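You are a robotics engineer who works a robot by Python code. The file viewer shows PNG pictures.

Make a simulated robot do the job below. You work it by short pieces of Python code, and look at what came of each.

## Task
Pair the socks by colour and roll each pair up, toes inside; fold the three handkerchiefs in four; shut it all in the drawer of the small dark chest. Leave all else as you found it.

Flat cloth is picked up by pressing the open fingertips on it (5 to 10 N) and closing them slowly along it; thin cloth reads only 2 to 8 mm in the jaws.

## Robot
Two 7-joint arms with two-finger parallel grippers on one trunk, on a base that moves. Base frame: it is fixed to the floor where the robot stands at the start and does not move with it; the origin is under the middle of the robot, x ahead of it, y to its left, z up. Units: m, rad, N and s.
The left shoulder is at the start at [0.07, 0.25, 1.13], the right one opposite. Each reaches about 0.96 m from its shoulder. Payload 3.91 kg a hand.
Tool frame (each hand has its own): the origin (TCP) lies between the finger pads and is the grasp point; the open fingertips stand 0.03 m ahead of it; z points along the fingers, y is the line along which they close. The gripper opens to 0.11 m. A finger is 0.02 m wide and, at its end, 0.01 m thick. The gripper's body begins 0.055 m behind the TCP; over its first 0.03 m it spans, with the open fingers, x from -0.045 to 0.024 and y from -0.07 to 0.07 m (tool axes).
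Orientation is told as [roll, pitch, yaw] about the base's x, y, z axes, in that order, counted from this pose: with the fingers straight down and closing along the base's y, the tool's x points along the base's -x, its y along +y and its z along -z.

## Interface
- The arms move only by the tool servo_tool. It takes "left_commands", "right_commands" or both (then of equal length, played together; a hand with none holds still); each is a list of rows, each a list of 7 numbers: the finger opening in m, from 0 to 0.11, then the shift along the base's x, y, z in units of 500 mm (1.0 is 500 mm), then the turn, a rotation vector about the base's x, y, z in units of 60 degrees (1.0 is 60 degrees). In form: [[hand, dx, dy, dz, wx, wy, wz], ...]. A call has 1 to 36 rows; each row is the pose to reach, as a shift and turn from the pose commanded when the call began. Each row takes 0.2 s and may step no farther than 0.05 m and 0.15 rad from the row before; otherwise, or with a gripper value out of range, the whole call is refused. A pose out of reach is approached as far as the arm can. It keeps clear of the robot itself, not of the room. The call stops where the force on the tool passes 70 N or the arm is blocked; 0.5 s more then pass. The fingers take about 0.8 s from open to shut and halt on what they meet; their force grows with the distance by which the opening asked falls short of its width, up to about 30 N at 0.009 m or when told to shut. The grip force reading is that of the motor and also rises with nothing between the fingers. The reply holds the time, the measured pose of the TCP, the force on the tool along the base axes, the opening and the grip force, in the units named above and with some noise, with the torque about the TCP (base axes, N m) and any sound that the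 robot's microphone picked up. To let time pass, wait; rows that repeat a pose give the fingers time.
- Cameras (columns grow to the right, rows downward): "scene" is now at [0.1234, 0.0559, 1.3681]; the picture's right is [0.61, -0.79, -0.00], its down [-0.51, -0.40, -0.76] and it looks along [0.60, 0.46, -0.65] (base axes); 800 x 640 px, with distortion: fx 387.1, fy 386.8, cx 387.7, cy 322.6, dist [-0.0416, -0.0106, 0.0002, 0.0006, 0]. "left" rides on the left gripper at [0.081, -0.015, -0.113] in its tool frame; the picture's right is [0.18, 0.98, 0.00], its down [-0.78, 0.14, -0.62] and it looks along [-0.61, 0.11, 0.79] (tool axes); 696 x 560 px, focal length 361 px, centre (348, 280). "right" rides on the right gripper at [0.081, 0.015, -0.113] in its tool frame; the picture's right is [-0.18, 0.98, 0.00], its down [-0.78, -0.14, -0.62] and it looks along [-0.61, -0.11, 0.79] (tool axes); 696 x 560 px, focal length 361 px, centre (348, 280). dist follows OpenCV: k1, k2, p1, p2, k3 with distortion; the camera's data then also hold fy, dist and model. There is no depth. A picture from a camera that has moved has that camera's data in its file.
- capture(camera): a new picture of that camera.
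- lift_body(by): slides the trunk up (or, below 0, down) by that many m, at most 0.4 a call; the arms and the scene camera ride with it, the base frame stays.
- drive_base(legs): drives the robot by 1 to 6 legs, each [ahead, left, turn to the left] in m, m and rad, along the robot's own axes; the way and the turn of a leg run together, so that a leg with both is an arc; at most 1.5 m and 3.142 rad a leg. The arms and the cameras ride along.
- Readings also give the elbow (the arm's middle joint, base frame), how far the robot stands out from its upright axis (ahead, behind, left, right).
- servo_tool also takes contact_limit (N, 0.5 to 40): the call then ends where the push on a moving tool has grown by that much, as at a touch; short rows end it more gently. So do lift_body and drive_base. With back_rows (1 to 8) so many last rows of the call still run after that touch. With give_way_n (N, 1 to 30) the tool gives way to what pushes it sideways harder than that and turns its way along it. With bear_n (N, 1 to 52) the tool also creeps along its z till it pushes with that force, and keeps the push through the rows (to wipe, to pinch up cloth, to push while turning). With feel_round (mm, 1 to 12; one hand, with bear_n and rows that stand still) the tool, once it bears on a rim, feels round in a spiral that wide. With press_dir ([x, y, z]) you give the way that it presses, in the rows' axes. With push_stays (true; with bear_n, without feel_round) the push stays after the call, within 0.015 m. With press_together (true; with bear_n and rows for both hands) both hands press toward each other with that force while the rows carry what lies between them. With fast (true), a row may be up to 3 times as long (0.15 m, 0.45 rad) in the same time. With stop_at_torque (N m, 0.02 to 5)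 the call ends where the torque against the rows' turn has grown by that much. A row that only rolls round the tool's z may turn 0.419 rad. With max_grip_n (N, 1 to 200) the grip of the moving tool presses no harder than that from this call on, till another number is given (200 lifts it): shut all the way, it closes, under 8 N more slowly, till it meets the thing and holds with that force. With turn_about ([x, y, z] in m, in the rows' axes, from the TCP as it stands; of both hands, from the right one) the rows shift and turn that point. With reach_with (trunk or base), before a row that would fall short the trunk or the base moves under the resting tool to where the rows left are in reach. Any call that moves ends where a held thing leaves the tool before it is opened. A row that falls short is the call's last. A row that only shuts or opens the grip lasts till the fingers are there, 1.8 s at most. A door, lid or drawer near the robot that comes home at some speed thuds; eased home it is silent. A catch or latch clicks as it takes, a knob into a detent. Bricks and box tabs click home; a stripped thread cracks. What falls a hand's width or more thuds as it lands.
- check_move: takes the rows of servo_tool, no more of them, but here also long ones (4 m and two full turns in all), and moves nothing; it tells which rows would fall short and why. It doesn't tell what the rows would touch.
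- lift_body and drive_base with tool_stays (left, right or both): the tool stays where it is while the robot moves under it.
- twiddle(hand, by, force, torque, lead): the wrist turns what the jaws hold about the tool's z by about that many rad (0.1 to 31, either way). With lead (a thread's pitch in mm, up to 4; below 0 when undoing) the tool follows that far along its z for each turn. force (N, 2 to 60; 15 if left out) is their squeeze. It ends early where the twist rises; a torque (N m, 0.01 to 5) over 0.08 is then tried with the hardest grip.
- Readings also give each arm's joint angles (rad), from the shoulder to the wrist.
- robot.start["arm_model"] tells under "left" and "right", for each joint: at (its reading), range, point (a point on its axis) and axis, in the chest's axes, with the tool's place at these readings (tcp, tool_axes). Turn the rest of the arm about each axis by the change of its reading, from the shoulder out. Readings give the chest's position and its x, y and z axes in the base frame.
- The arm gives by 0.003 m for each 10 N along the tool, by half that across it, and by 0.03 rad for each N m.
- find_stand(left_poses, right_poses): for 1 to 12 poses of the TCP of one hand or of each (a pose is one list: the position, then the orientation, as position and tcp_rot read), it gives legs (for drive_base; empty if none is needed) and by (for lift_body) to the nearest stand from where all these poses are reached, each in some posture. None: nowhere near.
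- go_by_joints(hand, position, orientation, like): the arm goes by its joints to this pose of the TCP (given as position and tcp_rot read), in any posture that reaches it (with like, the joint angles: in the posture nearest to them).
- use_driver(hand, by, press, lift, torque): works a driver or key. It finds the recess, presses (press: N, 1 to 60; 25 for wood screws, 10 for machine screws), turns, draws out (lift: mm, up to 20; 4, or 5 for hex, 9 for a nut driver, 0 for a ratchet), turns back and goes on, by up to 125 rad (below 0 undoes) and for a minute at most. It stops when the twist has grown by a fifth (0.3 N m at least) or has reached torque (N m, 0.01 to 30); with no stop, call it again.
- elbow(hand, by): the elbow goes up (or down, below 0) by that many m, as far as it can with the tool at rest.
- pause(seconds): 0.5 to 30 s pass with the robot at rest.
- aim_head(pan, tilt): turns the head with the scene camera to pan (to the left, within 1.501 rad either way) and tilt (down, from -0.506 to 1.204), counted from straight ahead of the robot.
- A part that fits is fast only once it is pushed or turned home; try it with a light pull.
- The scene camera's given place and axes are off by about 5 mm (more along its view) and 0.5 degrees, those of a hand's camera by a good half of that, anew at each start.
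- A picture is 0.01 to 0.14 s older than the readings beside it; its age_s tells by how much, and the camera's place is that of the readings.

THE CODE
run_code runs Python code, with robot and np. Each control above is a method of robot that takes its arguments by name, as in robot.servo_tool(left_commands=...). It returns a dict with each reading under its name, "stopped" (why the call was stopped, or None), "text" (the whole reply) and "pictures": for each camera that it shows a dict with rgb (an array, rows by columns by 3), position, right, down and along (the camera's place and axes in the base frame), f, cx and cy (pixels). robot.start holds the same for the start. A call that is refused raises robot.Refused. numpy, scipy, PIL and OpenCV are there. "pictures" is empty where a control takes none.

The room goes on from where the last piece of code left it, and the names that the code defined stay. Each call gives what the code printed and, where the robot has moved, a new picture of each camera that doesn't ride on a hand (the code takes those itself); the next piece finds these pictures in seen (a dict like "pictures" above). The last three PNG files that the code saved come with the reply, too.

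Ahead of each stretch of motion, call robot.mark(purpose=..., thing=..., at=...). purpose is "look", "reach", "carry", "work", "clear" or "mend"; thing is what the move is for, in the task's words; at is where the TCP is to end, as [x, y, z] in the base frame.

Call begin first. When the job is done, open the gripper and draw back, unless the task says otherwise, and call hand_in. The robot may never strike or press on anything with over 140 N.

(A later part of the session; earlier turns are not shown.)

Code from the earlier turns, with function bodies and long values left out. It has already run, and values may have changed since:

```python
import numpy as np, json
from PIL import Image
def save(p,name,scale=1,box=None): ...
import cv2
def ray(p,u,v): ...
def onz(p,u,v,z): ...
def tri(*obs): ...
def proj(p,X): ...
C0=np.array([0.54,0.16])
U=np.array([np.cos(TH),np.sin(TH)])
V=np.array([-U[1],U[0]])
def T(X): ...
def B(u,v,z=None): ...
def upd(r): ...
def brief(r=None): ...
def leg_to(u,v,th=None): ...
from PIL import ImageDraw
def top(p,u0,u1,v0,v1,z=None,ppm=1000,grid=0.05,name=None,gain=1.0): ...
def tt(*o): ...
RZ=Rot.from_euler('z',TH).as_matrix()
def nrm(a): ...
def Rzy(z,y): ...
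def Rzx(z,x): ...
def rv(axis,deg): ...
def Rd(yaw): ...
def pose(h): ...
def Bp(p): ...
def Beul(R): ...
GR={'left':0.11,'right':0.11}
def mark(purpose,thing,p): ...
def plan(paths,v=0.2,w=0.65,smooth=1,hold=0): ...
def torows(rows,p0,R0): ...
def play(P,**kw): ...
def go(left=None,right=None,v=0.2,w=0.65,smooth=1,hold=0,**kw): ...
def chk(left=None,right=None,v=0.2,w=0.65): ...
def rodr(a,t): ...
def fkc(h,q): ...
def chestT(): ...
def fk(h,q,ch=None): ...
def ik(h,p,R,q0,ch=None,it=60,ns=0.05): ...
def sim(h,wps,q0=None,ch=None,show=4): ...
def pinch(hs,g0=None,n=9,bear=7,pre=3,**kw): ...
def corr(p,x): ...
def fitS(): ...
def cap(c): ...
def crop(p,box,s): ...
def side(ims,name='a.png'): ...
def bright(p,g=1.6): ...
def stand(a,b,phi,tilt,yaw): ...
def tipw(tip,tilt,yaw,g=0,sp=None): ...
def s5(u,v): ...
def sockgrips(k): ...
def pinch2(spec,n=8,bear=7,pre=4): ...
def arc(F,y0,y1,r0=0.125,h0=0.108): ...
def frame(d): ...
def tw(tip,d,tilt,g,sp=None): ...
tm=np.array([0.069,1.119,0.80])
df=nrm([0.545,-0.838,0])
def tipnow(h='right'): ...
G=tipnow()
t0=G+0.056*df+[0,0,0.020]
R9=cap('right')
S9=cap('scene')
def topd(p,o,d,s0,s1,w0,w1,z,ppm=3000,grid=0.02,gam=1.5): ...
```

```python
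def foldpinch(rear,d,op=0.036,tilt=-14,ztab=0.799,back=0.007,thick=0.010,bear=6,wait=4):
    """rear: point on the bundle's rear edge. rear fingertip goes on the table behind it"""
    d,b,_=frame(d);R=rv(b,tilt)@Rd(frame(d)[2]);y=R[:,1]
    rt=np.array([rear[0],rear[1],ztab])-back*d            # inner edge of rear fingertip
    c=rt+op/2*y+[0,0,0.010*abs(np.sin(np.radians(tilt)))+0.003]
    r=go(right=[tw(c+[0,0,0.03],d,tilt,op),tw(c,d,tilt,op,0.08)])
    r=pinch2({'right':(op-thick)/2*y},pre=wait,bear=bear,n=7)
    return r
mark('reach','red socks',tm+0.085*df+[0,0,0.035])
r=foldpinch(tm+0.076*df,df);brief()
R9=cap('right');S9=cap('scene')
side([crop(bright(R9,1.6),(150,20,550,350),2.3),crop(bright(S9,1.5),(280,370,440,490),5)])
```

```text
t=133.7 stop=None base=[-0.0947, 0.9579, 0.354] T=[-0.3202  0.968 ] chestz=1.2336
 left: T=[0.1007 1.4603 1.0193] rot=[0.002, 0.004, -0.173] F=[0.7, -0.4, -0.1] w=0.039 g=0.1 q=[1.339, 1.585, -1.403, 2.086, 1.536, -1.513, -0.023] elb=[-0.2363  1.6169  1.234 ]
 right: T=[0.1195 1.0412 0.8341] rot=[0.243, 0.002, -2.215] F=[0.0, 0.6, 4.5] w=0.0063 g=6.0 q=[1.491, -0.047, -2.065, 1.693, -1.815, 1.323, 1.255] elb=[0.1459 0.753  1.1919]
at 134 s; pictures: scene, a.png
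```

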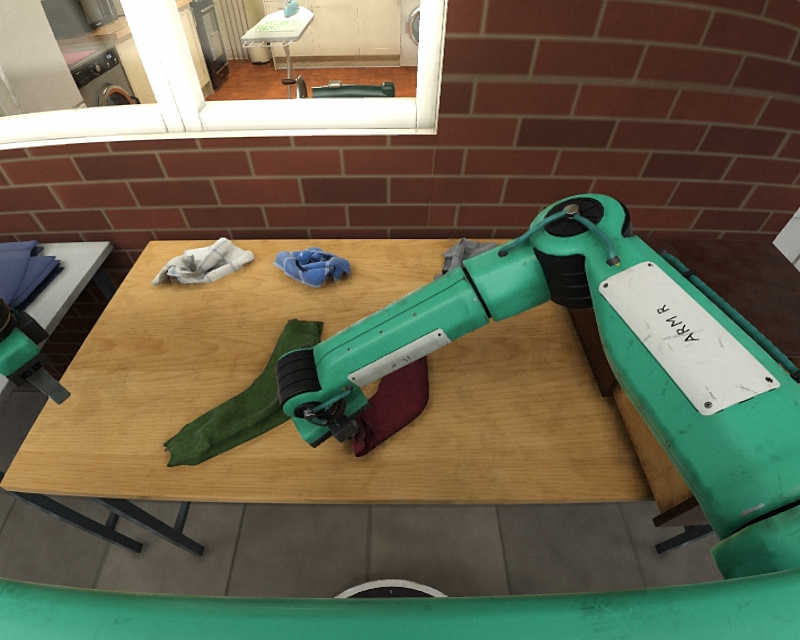

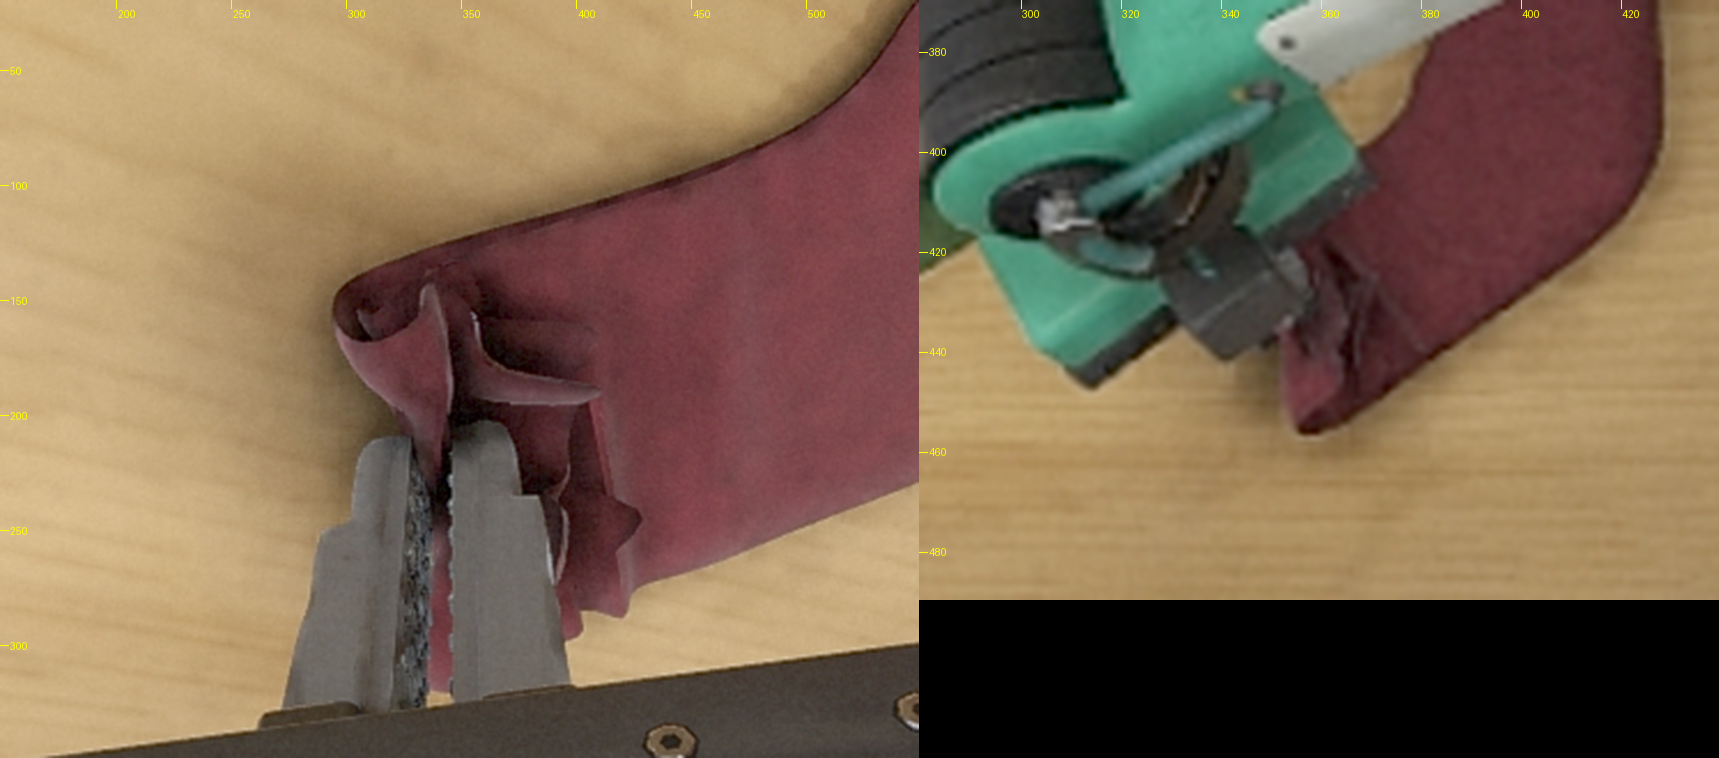

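```python
def P_(s,w,z,o=None,d=None):
    o=tm if o is None else o;d,b,_=frame(df if d is None else d);p=o+s*d+w*b;return np.array([p[0],p[1],z])
print((tipnow()-tm)@df)
mark('work','red socks',P_(0.20,0,0.845))
r=go(right=[tw(P_(0.102,0,0.825),df,-5,0,0.06),tw(P_(0.122,0,0.847),df,15,0),tw(P_(0.155,0,0.848),df,38,0),tw(P_(0.183,0,0.826),df,53,0)],hold=1);brief()
R9=cap('right');S9=cap('scene')
side([crop(bright(R9,1.6),(200,20,550,350),2.3),crop(bright(S9,1.5),(300,360,460,480),5)])
```

```text
0.09999646088513311
t=136.5 stop=None base=[-0.0946, 0.9579, 0.354] T=[-0.3201  0.9679] chestz=1.2336
 left: T=[0.1007 1.4605 1.0192] rot=[0.002, 0.002, -0.173] F=[0.3, -0.5, -0.1] w=0.039 g=0.0 q=[1.337, 1.588, -1.405, 2.084, 1.536, -1.511, -0.026] elb=[-0.2373  1.6175  1.2339]
 right: T=[0.1814 0.9444 0.8427] rot=[-0.927, 0.003, -2.213] F=[-0.4, -0.1, 1.2] w=0.0054 g=2.9 q=[1.073, 0.55, -1.564, 1.506, -1.012, 1.058, 0.03] elb=[0.0578 0.5252 1.0659]
at 137 s; pictures: scene, a.png
```

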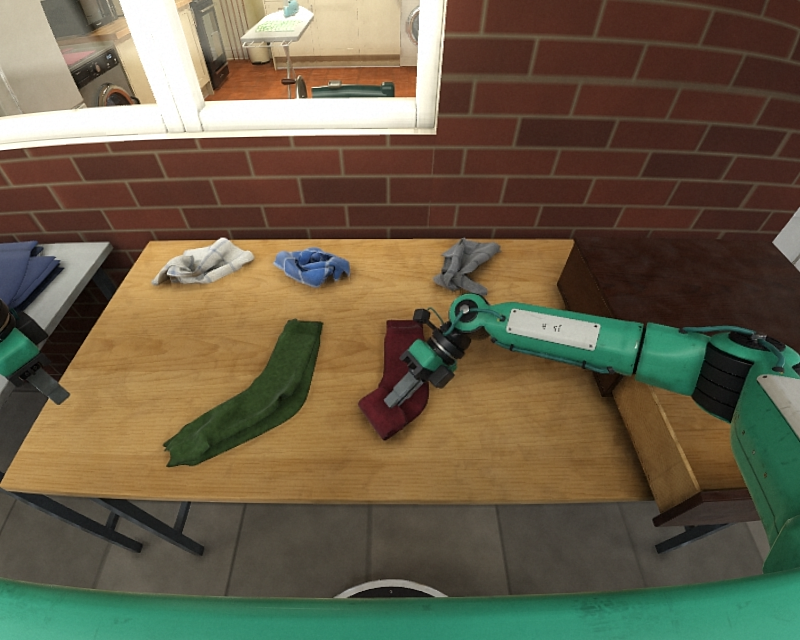

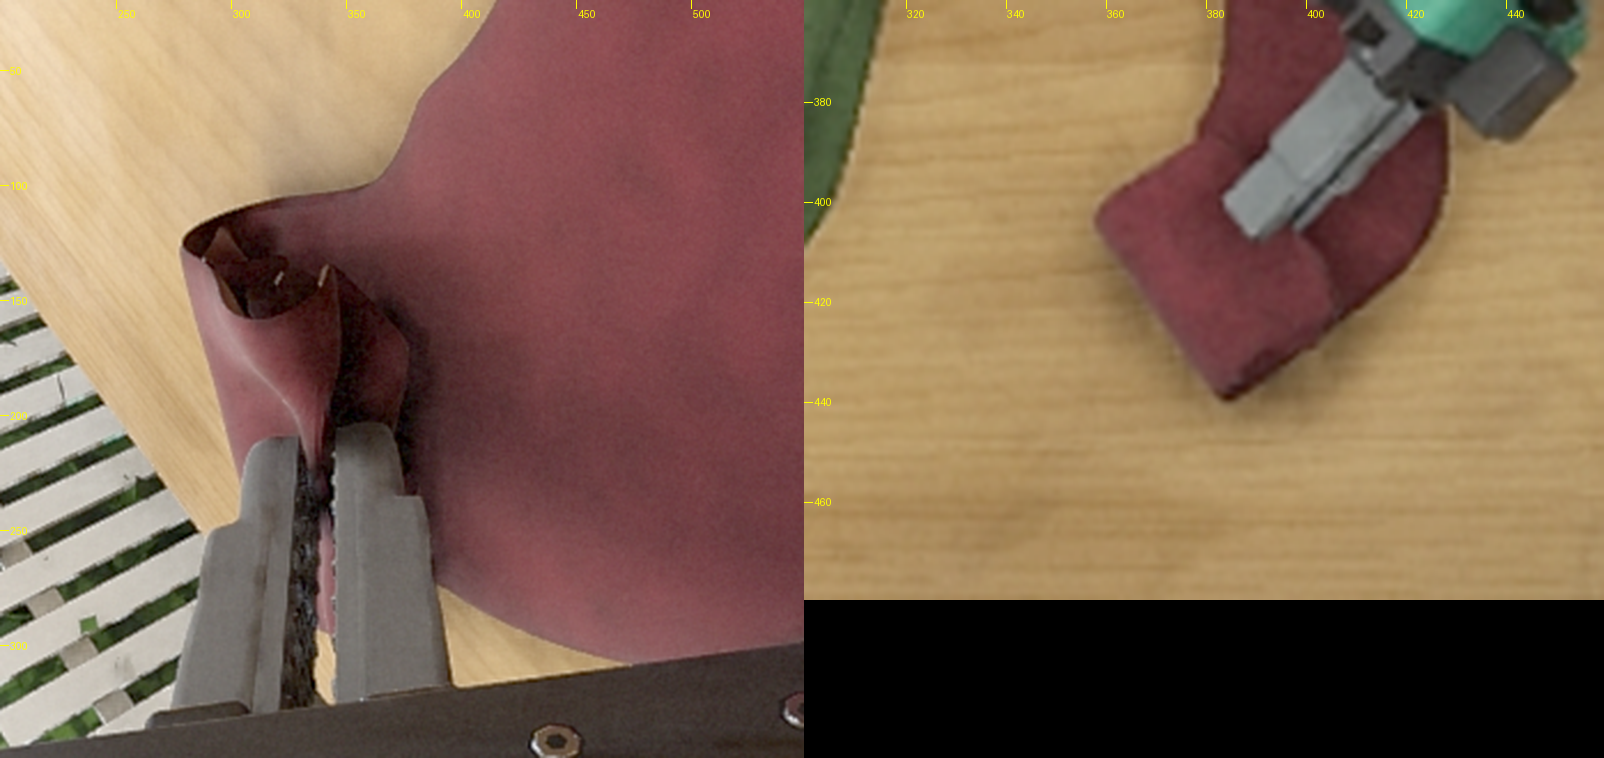

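```python
def release(d,d2,tilt=53,back=0.03,op=0.04,h=0.055):
    t0=tipnow();d=frame(d)[0]
    r=go(right=[tw(t0+[0,0,0.003],d,tilt,0.018)],smooth=0,hold=1)
    r=go(right=[tw(t0+0.03*d+[0,0,0.016],d,tilt-3,0.02,0.08),tw(t0+0.025*d+[0,0,h-0.008],(d+frame(d2)[0]),25,0.03),tw(t0-back*d+[0,0,h],d2,-5,op)],hold=1)
    return r
def ang(a): return np.array([np.cos(np.radians(a)),np.sin(np.radians(a)),0])
r=release(df,ang(-35));brief()
R9=cap('right');S9=cap('scene')
side([topd(R9,tm,df,0.08,0.34,-0.08,0.14,0.815),topd(S9,tm,df,0.08,0.34,-0.08,0.14,0.815)]);side([crop(bright(R9,1.6),(150,20,550,350),2.3)],'b.png')
```

```text
t=140.0 stop=None base=[-0.0946, 0.9579, 0.354] T=[-0.3201  0.9679] chestz=1.2313
 left: T=[0.1009 1.46   1.0193] rot=[0.004, 0.004, -0.173] F=[0.3, -0.1, -0.2] w=0.039 g=0.1 q=[1.342, 1.587, -1.4, 2.086, 1.539, -1.518, -0.024] elb=[-0.2364  1.6169  1.2319]
 right: T=[0.1507 0.9912 0.9102] rot=[0.089, 0.0, -1.833] F=[0.2, -0.3, -0.4] w=0.0396 g=0.0 q=[1.571, 0.215, -1.92, 1.857, -1.747, 1.293, 0.724] elb=[0.1439 0.6493 1.2251]
at 140 s; pictures: scene, a.png, b.png
```

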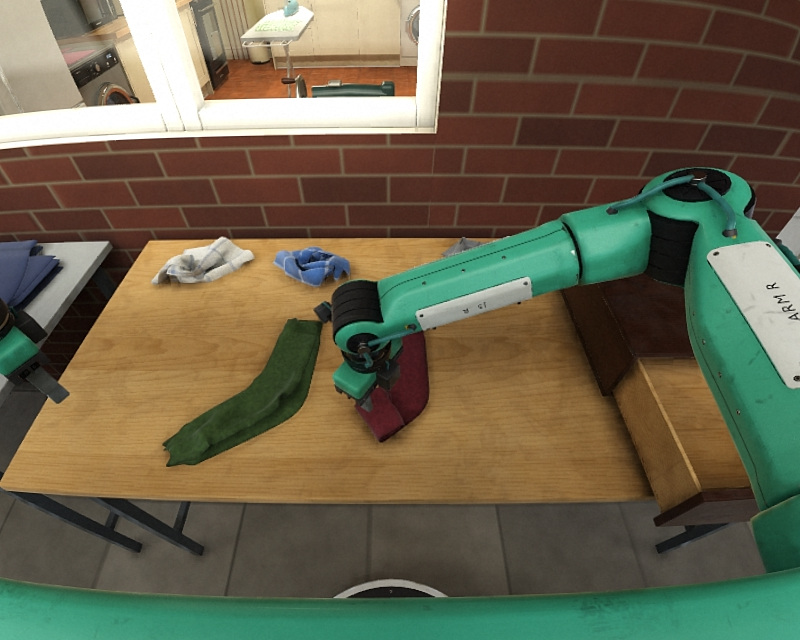

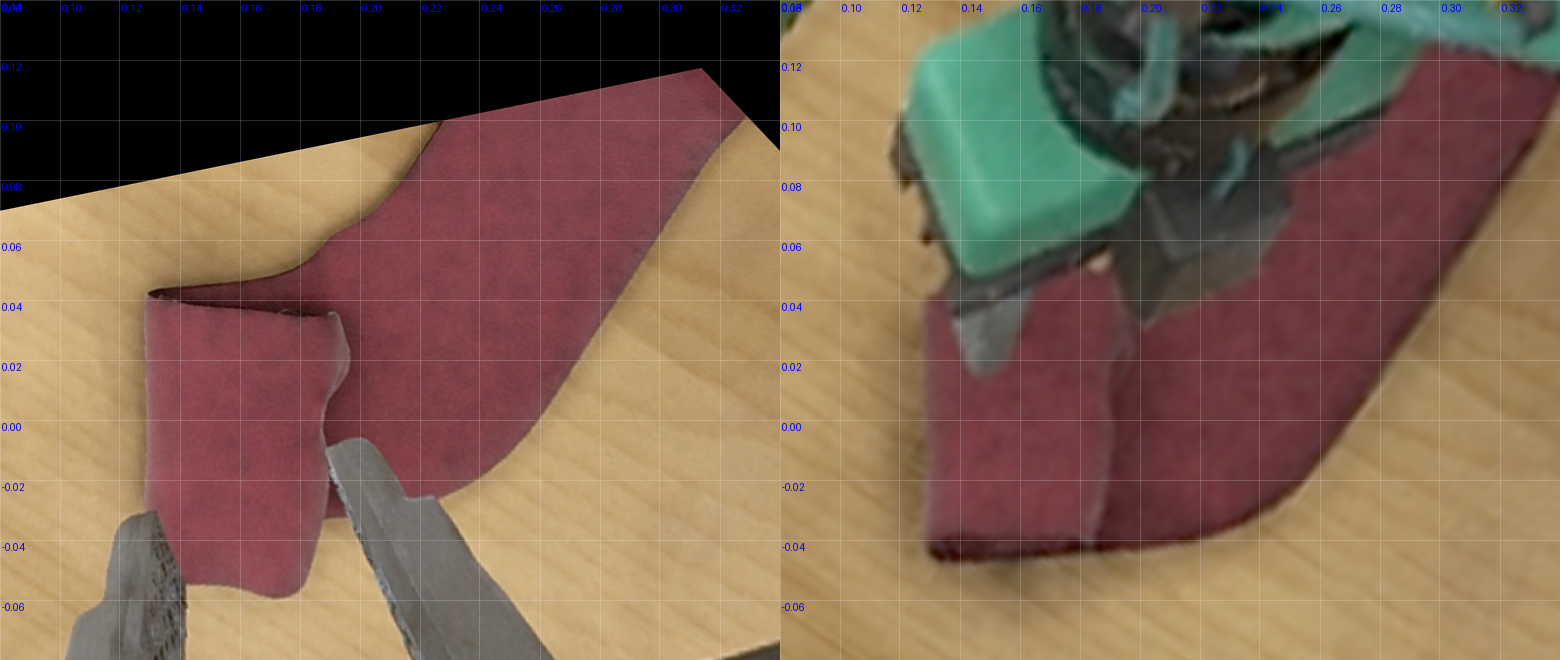

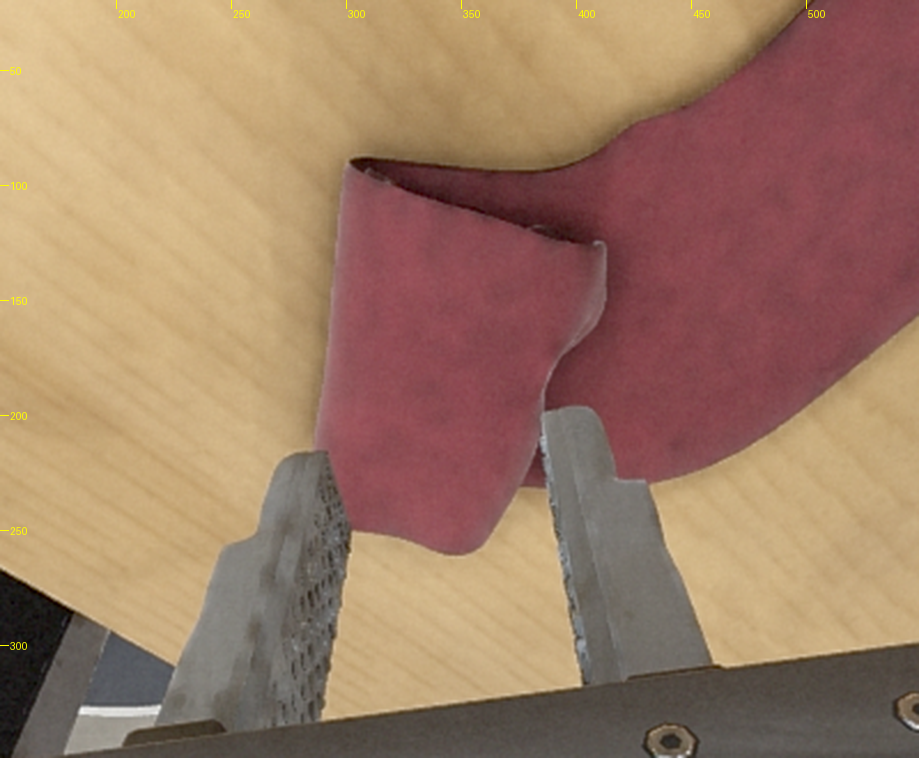

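```python
eu=np.array([1.,0,0])
for ch in ([-0.23,0.97,1.23],[-0.23,0.97,1.17]):
    print(ch)
    sim('right',[tw(P_(0.135,0,0.81),df,-14,0),tw(P_(0.2,0.035,0.87),ang(-28),15,0),tw([0.269,0.93,0.83],eu,35,0),tw([0.22,0.93,0.81],eu,-14,0),tw([0.35,0.93,0.84],eu,35,0),tw([0.42,0.93,0.84],eu,30,0)],ch=ch)
```

```text
[-0.23, 0.97, 1.23]
   [0.139 1.012 0.839] q [ 1.41  0.02 -2.01  1.9  -1.92  1.45  1.41] err 0.000 0.00 elb [0.23 0.73 1.16]
   [0.214 0.967 0.899] q [ 1.43  0.38 -1.8   1.84 -1.52  1.24  0.34] err 0.000 0.00 elb [0.21 0.59 1.17]
   [0.286 0.93  0.855] q [ 1.31  0.27 -1.76  1.3  -1.22  1.58 -0.57] err 0.000 0.00 elb [0.21 0.63 1.13]
   [0.213 0.93  0.839] q [ 1.38  0.39 -1.97  2.02 -2.2   1.29  0.24] err 0.000 0.00 elb [0.21 0.58 1.15]
   [0.367 0.93  0.865] q [ 1.33  0.14 -1.75  0.93 -1.2   1.69 -0.78] err 0.000 0.00 elb [0.22 0.68 1.13]
   [0.435 0.93  0.866] q [ 1.34 -0.03 -1.77  0.55 -1.25  1.72 -1.  ] err 0.000 0.00 elb [0.22 0.75 1.14]
[-0.23, 0.97, 1.17]
   [0.139 1.012 0.839] q [ 1.53  0.03 -1.95  1.98 -1.8   1.48  1.42] err 0.000 0.00 elb [0.24 0.72 1.15]
   [0.214 0.967 0.899] q [ 1.51  0.4  -1.74  1.88 -1.43  1.31  0.37] err 0.000 0.00 elb [0.21 0.58 1.15]
   [0.286 0.93  0.855] q [ 1.4   0.3  -1.74  1.38 -1.16  1.62 -0.51] err 0.000 0.00 elb [0.22 0.62 1.1 ]
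   [0.213 0.93  0.839] q [ 1.51  0.4  -1.94  2.1  -2.08  1.32  0.25] err 0.000 0.00 elb [0.21 0.58 1.14]
   [0.367 0.93  0.865] q [ 1.43  0.17 -1.76  1.03 -1.12  1.73 -0.72] err 0.000 0.00 elb [0.23 0.67 1.11]
   [0.435 0.93  0.866] q [ 1.44  0.03 -1.78  0.69 -1.17  1.75 -0.92] err 0.000 0.00 elb [0.23 0.72 1.11]
at 140 s; pictures: none, as the robot has not moved
```

```python
def pinch2(spec,n=6,bear=7,pre=4,gl=0.014):
    args={}
    for h,d in spec.items():
        g=GR[h];d=RZ@np.array(d,float)/0.5
        gs=[g]*pre+list(np.linspace(g,gl,n+1)[1:])+[0,0,0]
        ks=[0]*pre+list(np.linspace(0,0.85,n+1)[1:])+[1,1,1]
        args[h+'_commands']=[[float(x)]+(d*k).tolist()+[0,0,0] for x,k in zip(gs,ks)];GR[h]=0.0
    r=upd(robot.servo_tool(**args,bear_n=bear))
    if r['stopped']: print('STOP',r['stopped'])
    return r
mark('reach','red socks',P_(0.135,0,0.84))
r=foldpinch(tm+0.128*df,df,op=0.042,tilt=-17,thick=0.014,wait=3);brief()
R9=cap('right');print((tipnow()-tm)@df)
side([crop(bright(R9,1.6),(150,20,550,350),2.3)])
```

```text
t=144.7 stop=None base=[-0.0946, 0.9579, 0.354] T=[-0.3201  0.9679] chestz=1.2313
 left: T=[0.1003 1.4605 1.0191] rot=[0.002, 0.002, -0.173] F=[0.4, -0.4, 0.2] w=0.039 g=0.0 q=[1.342, 1.587, -1.4, 2.086, 1.539, -1.518, -0.024] elb=[-0.2364  1.6169  1.2319]
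 right: T=[0.1491 0.9944 0.8349] rot=[0.297, -0.003, -2.208] F=[-0.5, 1.2, 4.2] w=0.0081 g=11.1 q=[1.468, 0.068, -2.035, 1.721, -1.883, 1.396, 1.178] elb=[0.1465 0.7079 1.1821]
0.1568965362510231
at 145 s; pictures: scene, a.png
```

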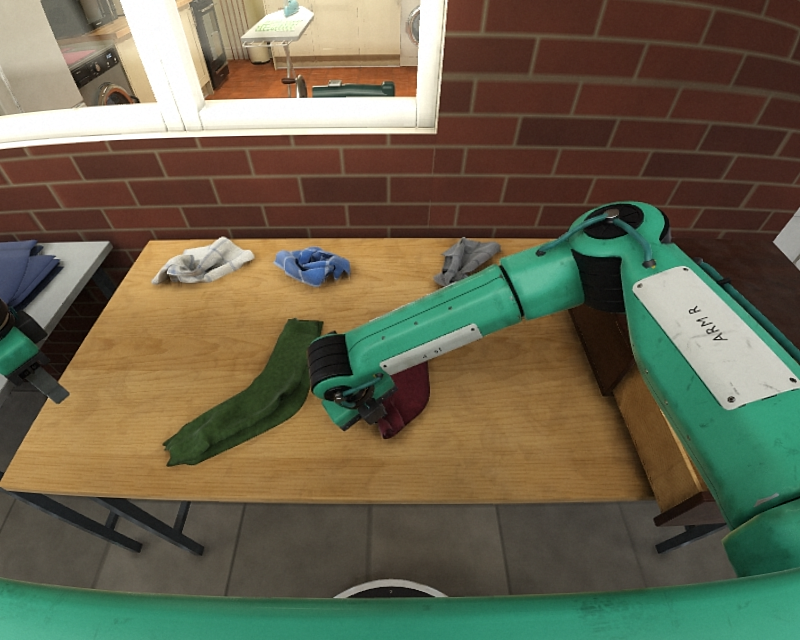

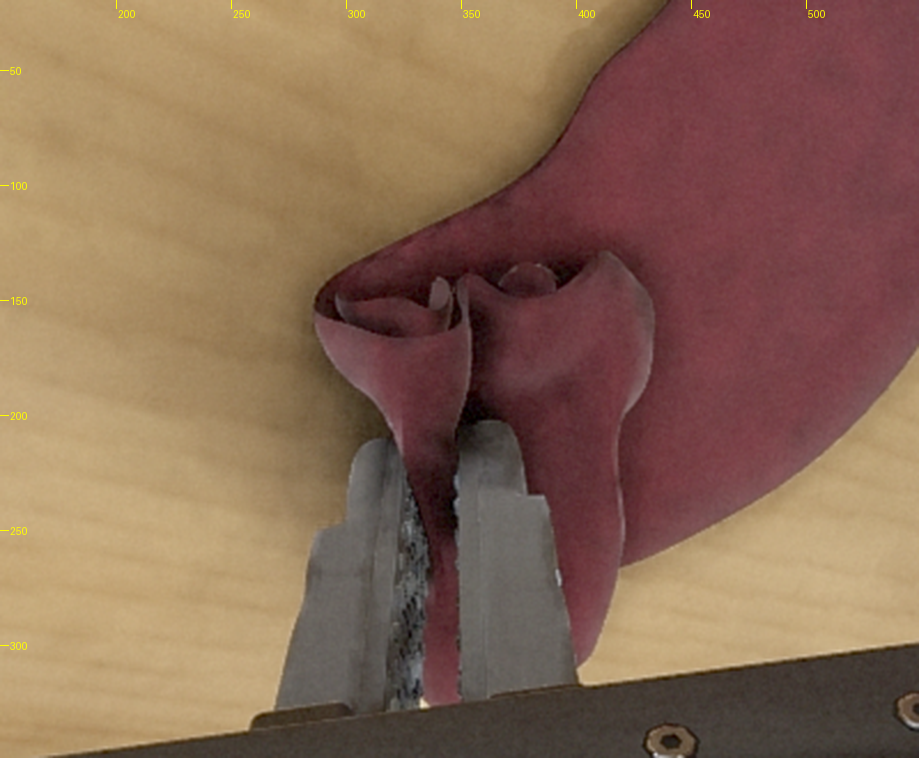

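```python
def flip(G,G2,d,d2,zend=0.828,tilt0=-17,tilt1=38,peak=None):
    G=np.array(G,float);G2=np.array(G2,float);L=np.linalg.norm((G2-G)[:2]);peak=L/2-0.004 if peak is None else peak
    a0=np.arctan2(d[1],d[0]);a1=np.arctan2(d2[1],d2[0]);w=[]
    for phi,k in((25,0.15),(60,0.35),(95,0.55),(130,0.8),(180,1)):
        f=(1-np.cos(np.radians(phi)))/2;p=G+(G2-G)*f
        z0=G[2]+(zend-G[2])*f;p[2]=z0+(0.80+peak-(G[2]+zend)/2)*np.sin(np.radians(phi))
        w.append(tw(p,ang(np.degrees(a0+(a1-a0)*k)),tilt0+(tilt1-tilt0)*k,0))
    mark('work',THING,w[-1][0])
    return go(right=w,v=0.12,hold=1)
THING='red socks'
r=flip(tipnow(),[0.262,0.93,0],df,eu,zend=0.83,peak=0.06);brief()
R9=cap('right');S9=cap('scene')
side([crop(bright(R9,1.6),(130,20,550,350),2.3),crop(bright(S9,1.5),(330,320,490,450),5)])
```

```text
t=147.8 stop=None base=[-0.0946, 0.9579, 0.354] T=[-0.3201  0.9679] chestz=1.2313
 left: T=[0.1004 1.4603 1.0192] rot=[0.004, 0.002, -0.173] F=[0.7, -0.3, 0.0] w=0.039 g=0.0 q=[1.342, 1.59, -1.4, 2.089, 1.539, -1.518, -0.024] elb=[-0.2374  1.6173  1.2319]
 right: T=[0.2812 0.9296 0.852 ] rot=[-0.665, -0.003, -1.224] F=[0.6, 0.3, 0.7] w=0.0075 g=9.6 q=[1.316, 0.106, -1.772, 0.862, -1.164, 1.719, -0.82] elb=[0.1348 0.694  1.127 ]
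at 149 s; pictures: scene, a.png
```

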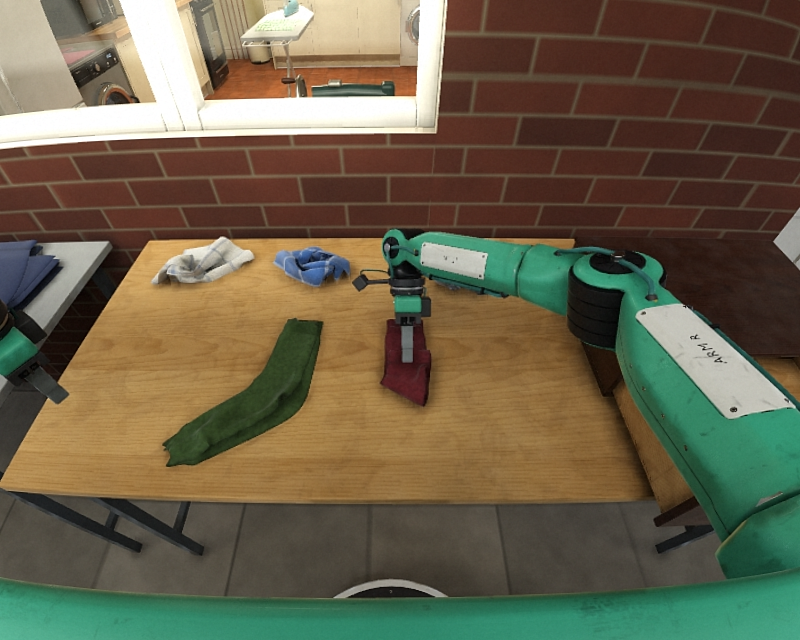

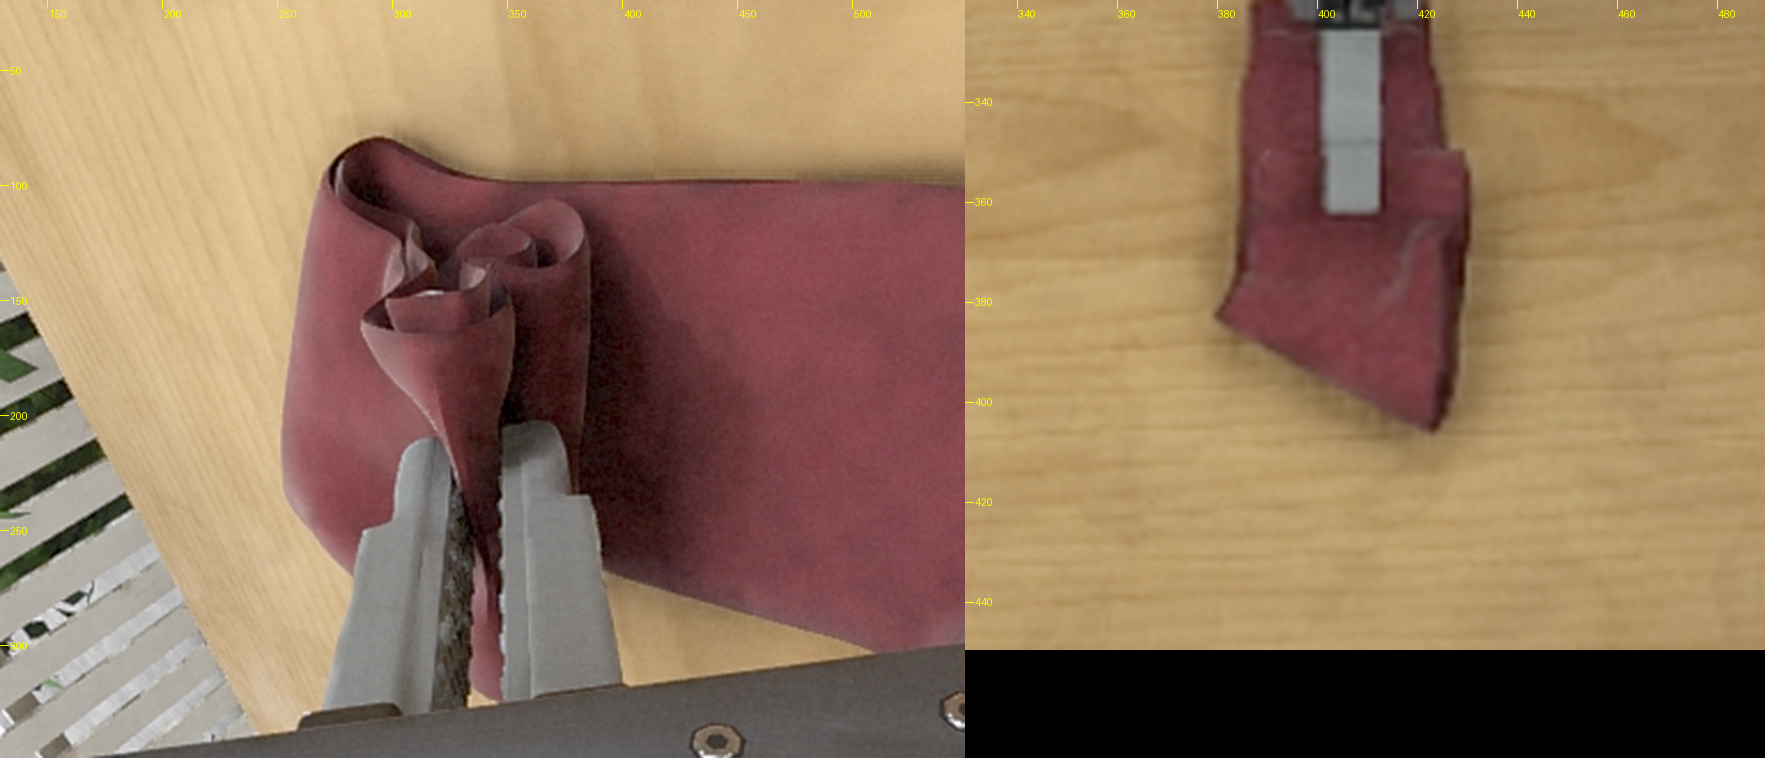

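```python
mark('mend','red socks',[0.295,0.93,0.852])
r=upd(robot.drive_base(legs=[leg_to(-0.23,0.97)],tool_stays='right'));brief()
r=go(right=[tw([0.222,0.932,0.838],eu,50,0),tw([0.226,0.932,0.826],eu,52,0,0.04)],v=0.07,hold=1)
Ra=cap('right')
r=go(right=[tw([0.248,0.932,0.829],eu,53,0),tw([0.272,0.932,0.829],eu,53,0)],v=0.06,hold=1);brief()
R9=cap('right');S9=cap('scene')
side([crop(bright(Ra,1.6),(200,20,500,300),2.5),crop(bright(R9,1.6),(200,20,500,300),2.5)])
```

```text
t=152.2 stop=None base=[-0.0118, 0.9893, 0.351] T=[-0.2316  0.9688] chestz=1.2309
 left: T=[0.1908 1.4618 1.0194] rot=[0.004, 0.002, -0.175] F=[0.3, 0.1, -0.2] w=0.039 g=0.1 q=[1.342, 1.59, -1.4, 2.087, 1.539, -1.518, -0.026] elb=[-0.1459  1.6188  1.2319]
 right: T=[0.2807 0.93   0.8522] rot=[-0.662, -0.005, -1.222] F=[0.6, -0.3, 0.6] w=0.0075 g=9.9 q=[1.319, 0.272, -1.794, 1.309, -1.166, 1.576, -0.574] elb=[0.2165 0.6289 1.1301]
t=155.7 stop=None base=[-0.012, 0.9893, 0.351] T=[-0.2318  0.9689] chestz=1.2309
 left: T=[0.1914 1.4616 1.0193] rot=[0.002, 0.004, -0.175] F=[0.4, -0.1, -0.2] w=0.039 g=0.0 q=[1.342, 1.588, -1.4, 2.087, 1.539, -1.518, -0.024] elb=[-0.1459  1.6188  1.2319]
 right: T=[0.2962 0.9318 0.8476] rot=[-0.927, 0.002, -1.22] F=[0.4, -0.2, 0.1] w=0.0075 g=9.9 q=[1.248, 0.161, -1.765, 1.002, -1.018, 1.813, -0.723] elb=[0.2156 0.673  1.102 ]
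at 156 s; pictures: scene, a.png
```

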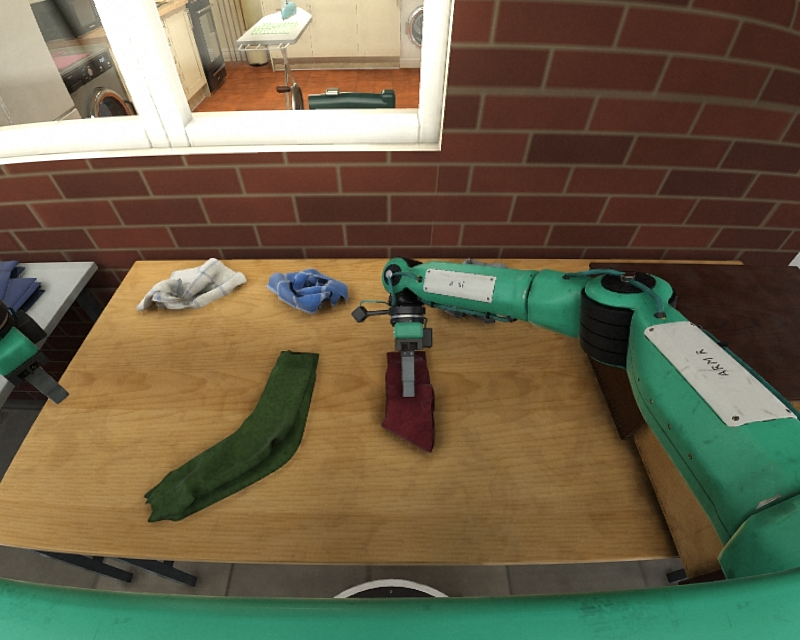

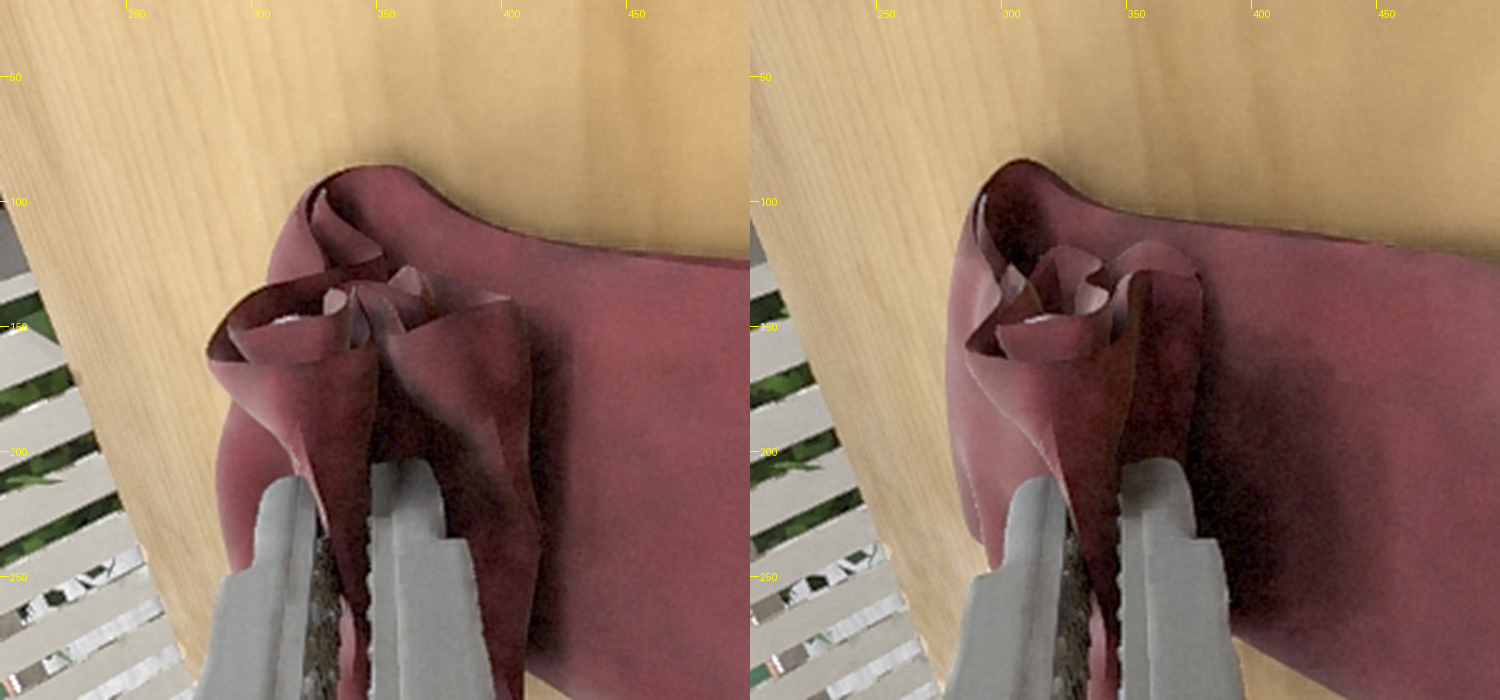

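```python
mark('work','red socks',[0.235,0.93,0.915])
r=release(eu,ang(-12),back=0.05);brief()
R9=cap('right');S9=cap('scene');O1=np.array([0,0.93,0.8])
side([topd(R9,O1,eu,0.14,0.42,-0.09,0.09,0.815),topd(S9,O1,eu,0.14,0.42,-0.09,0.09,0.815)]);side([crop(bright(R9,1.6),(150,20,550,350),2.3)],'b.png')
```

```text
t=159.5 stop=None base=[-0.0119, 0.9892, 0.351] T=[-0.2317  0.9688] chestz=1.2306
 left: T=[0.1914 1.4617 1.0192] rot=[0.002, 0.004, -0.175] F=[0.4, -0.1, -0.2] w=0.039 g=0.1 q=[1.342, 1.588, -1.4, 2.086, 1.541, -1.518, -0.026] elb=[-0.1462  1.619   1.231 ]
 right: T=[0.2194 0.9319 0.915 ] rot=[0.091, 0.0, -1.419] F=[0.0, -0.1, -0.3] w=0.0405 g=0.0 q=[1.583, 0.386, -1.941, 2.04, -1.826, 1.271, 0.335] elb=[0.2168 0.5841 1.228 ]
at 160 s; pictures: scene, a.png, b.png
```

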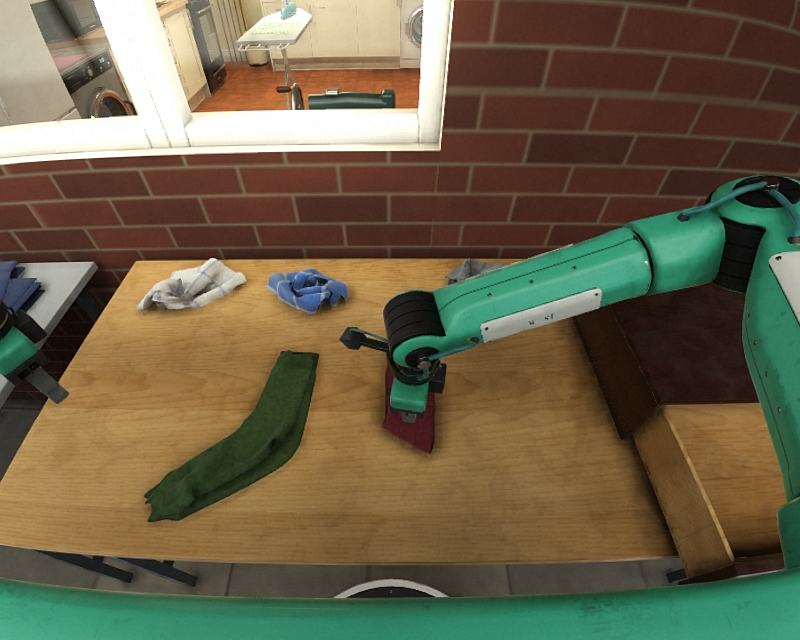

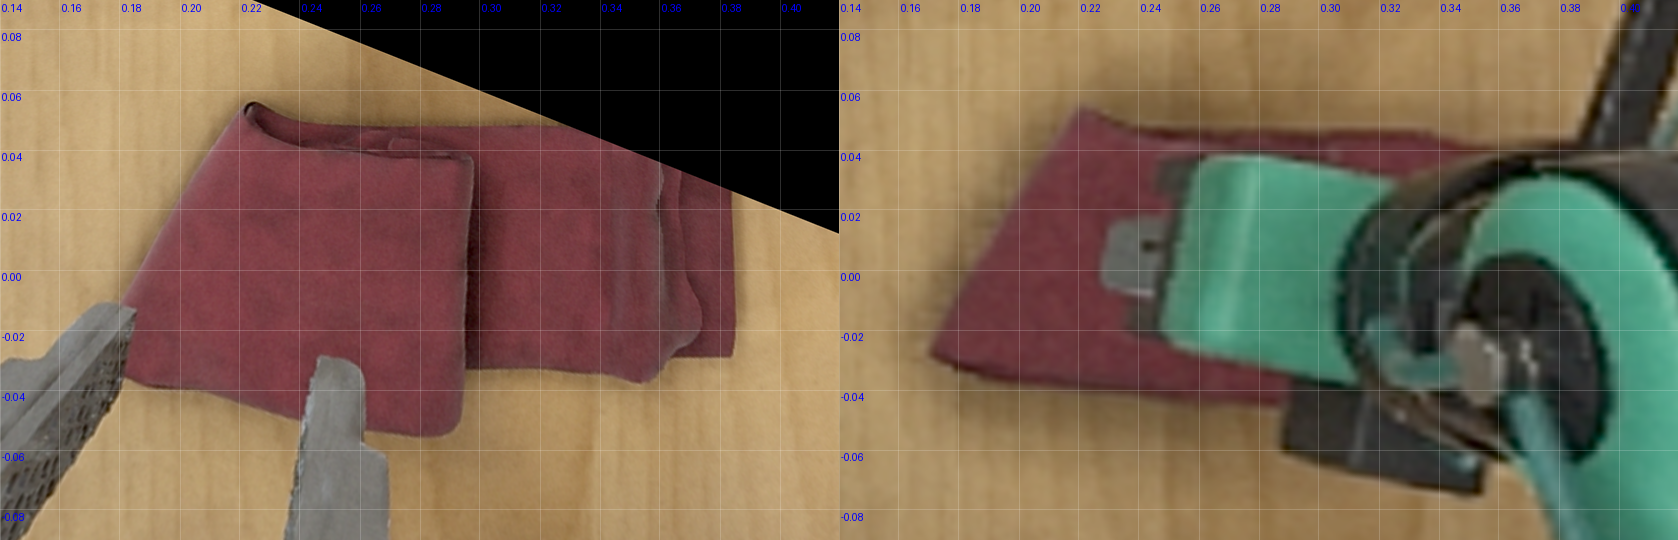

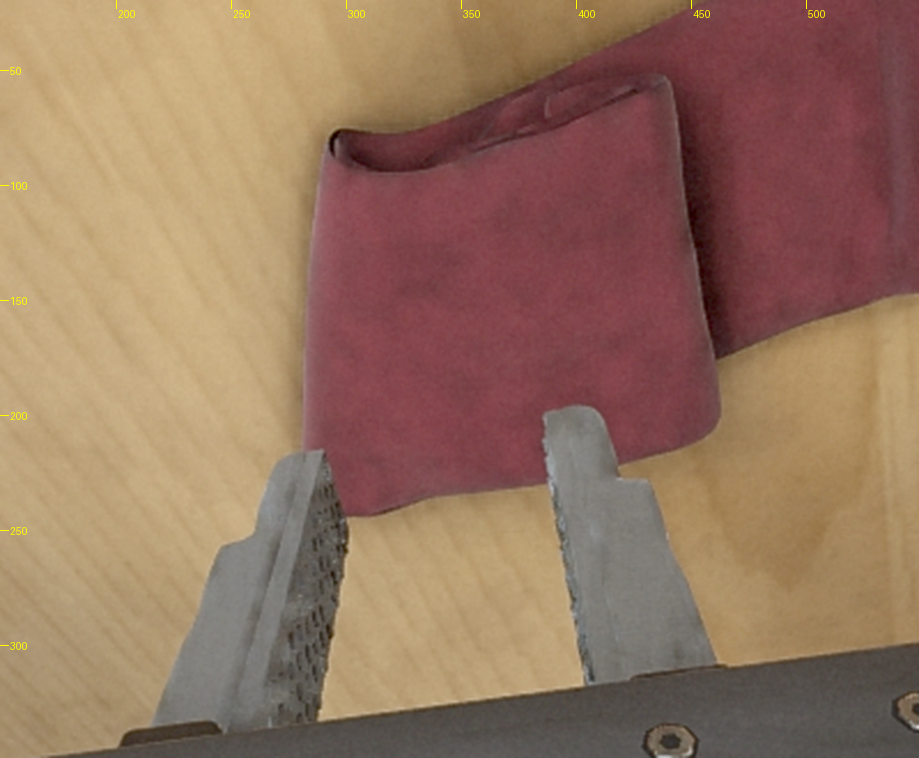

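```python
def flip(G,G2,d,d2,zend=0.829,tilt0=-17,tilt1=52,peak=0.036,dry=False):
    G=np.array(G,float);G2=np.array(G2,float)
    a0=np.arctan2(d[1],d[0]);a1=np.arctan2(d2[1],d2[0]);w=[]
    for f,hz,k in((0.03,0.55,0.15),(0.2,0.9,0.45),(0.45,1.0,0.75),(0.75,0.9,0.95),(1,0,1)):
        p=G+(G2-G)*f
        p[2]=(G[2]+hz*(0.80+peak-G[2])) if f<0.5 else (zend+hz*(0.80+peak-zend))
        w.append(tw(p,ang(np.degrees(a0+(a1-a0)*k)),tilt0+(tilt1-tilt0)*k,0))
    if dry: return sim('right',w)
    mark('work',THING,w[-1][0])
    return go(right=w,v=0.09,hold=1)
flip([0.265,0.93,0.812],[0.335,0.93,0],eu,eu,dry=True)
mark('reach','red socks',[0.225,0.932,0.838])
r=foldpinch([0.195,0.932],eu,op=0.08,tilt=-11,thick=0.016,wait=3);brief()
R9=cap('right');print(tipnow())
side([crop(bright(R9,1.6),(150,20,550,350),2.3)])
```

```text
[0.264 0.93  0.855] q [ 1.48  0.37 -1.98  1.87 -1.92  1.18  0.03] err 0.000 0.00 elb [0.22 0.59 1.19]
   [0.286 0.93  0.863] q [ 1.42  0.35 -1.86  1.59 -1.48  1.32 -0.35] err 0.000 0.00 elb [0.22 0.6  1.17]
   [0.314 0.93  0.861] q [ 1.35  0.24 -1.79  1.21 -1.18  1.59 -0.63] err 0.000 0.00 elb [0.22 0.64 1.14]
   [0.34  0.93  0.855] q [ 1.29  0.09 -1.8   0.82 -1.04  1.83 -0.83] err 0.000 0.00 elb [0.22 0.7  1.12]
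   [0.359 0.93  0.847] q [ 1.26 -0.02 -1.81  0.57 -1.03  1.94 -0.95] err 0.000 0.00 elb [0.22 0.75 1.1 ]
t=163.9 stop=None base=[-0.012, 0.9893, 0.351] T=[-0.2318  0.9689] chestz=1.2306
 left: T=[0.1912 1.4617 1.0194] rot=[0.002, 0.002, -0.175] F=[0.5, -0.4, -0.1] w=0.039 g=0.0 q=[1.342, 1.588, -1.4, 2.086, 1.539, -1.518, -0.026] elb=[-0.1462  1.619   1.231 ]
 right: T=[0.2539 0.9317 0.8397] rot=[0.187, -0.002, -1.227] F=[-0.8, -0.2, 3.9] w=0.0183 g=27.8 q=[1.482, 0.351, -2.037, 1.909, -2.04, 1.159, 0.157] elb=[0.2185 0.5973 1.1879]
[0.2595 0.9316 0.8102]
at 164 s; pictures: scene, a.png
```

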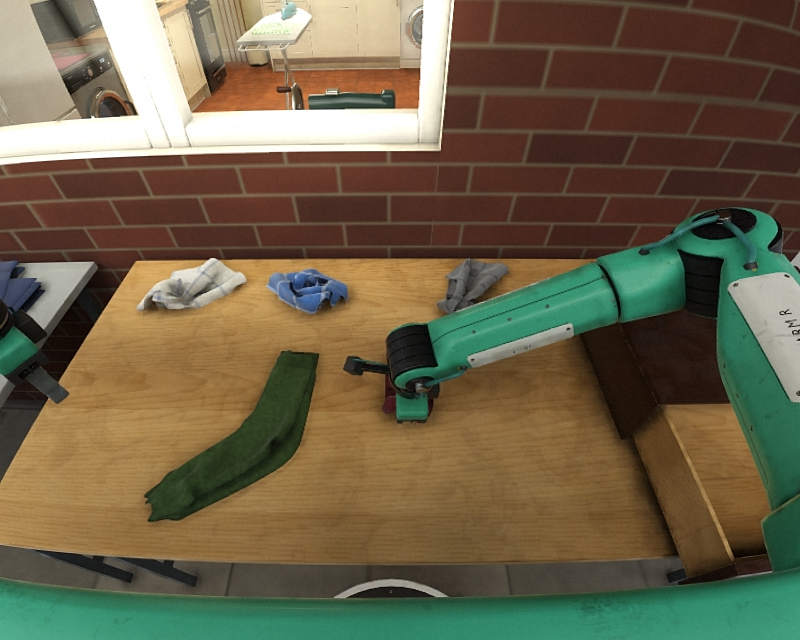

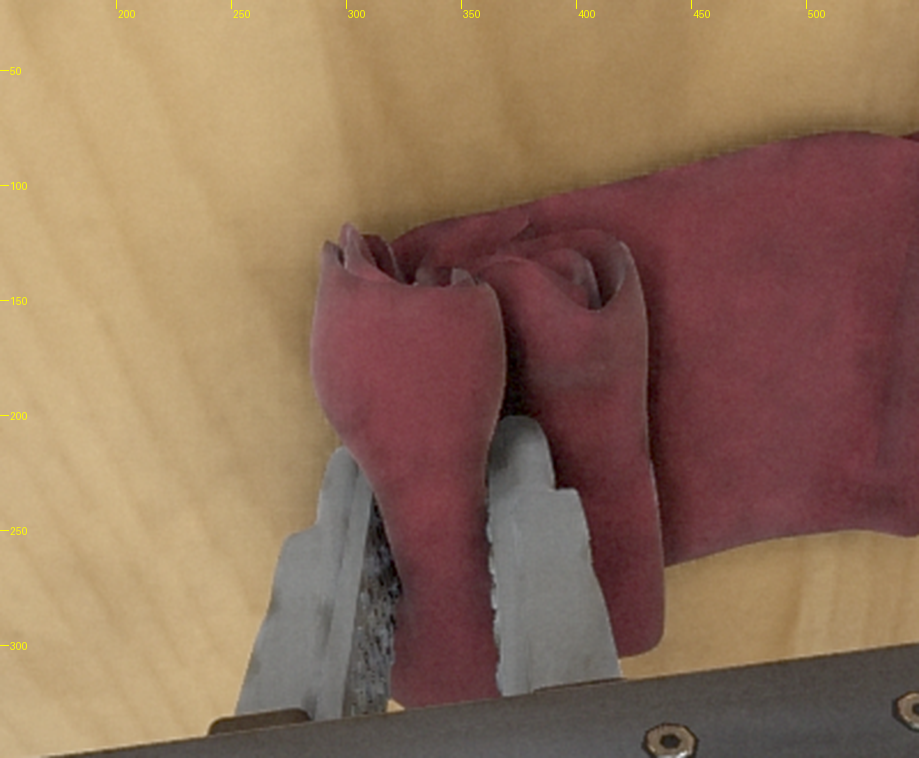

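```python
r=flip(tipnow(),[0.338,0.932,0],eu,eu,zend=0.835,tilt0=-11,tilt1=50,peak=0.040);brief()
R9=cap('right');S9=cap('scene')
side([crop(bright(R9,1.6),(180,20,520,350),2.3),crop(bright(S9,1.5),(330,320,490,450),5)])
```

```text
t=166.7 stop=None base=[-0.012, 0.9892, 0.351] T=[-0.2318  0.9688] chestz=1.2307
 left: T=[0.1914 1.4616 1.0194] rot=[0.004, 0.002, -0.175] F=[0.5, -0.1, -0.1] w=0.039 g=0.0 q=[1.342, 1.59, -1.4, 2.089, 1.539, -1.52, -0.024] elb=[-0.1459  1.619   1.232 ]
 right: T=[0.3615 0.9327 0.8532] rot=[-0.869, 0.009, -1.222] F=[0.1, -0.3, 0.8] w=0.0159 g=20.7 q=[1.286, 0.019, -1.815, 0.667, -1.023, 1.887, -0.915] elb=[0.2225 0.729  1.1142]
at 168 s; pictures: scene, a.png
```

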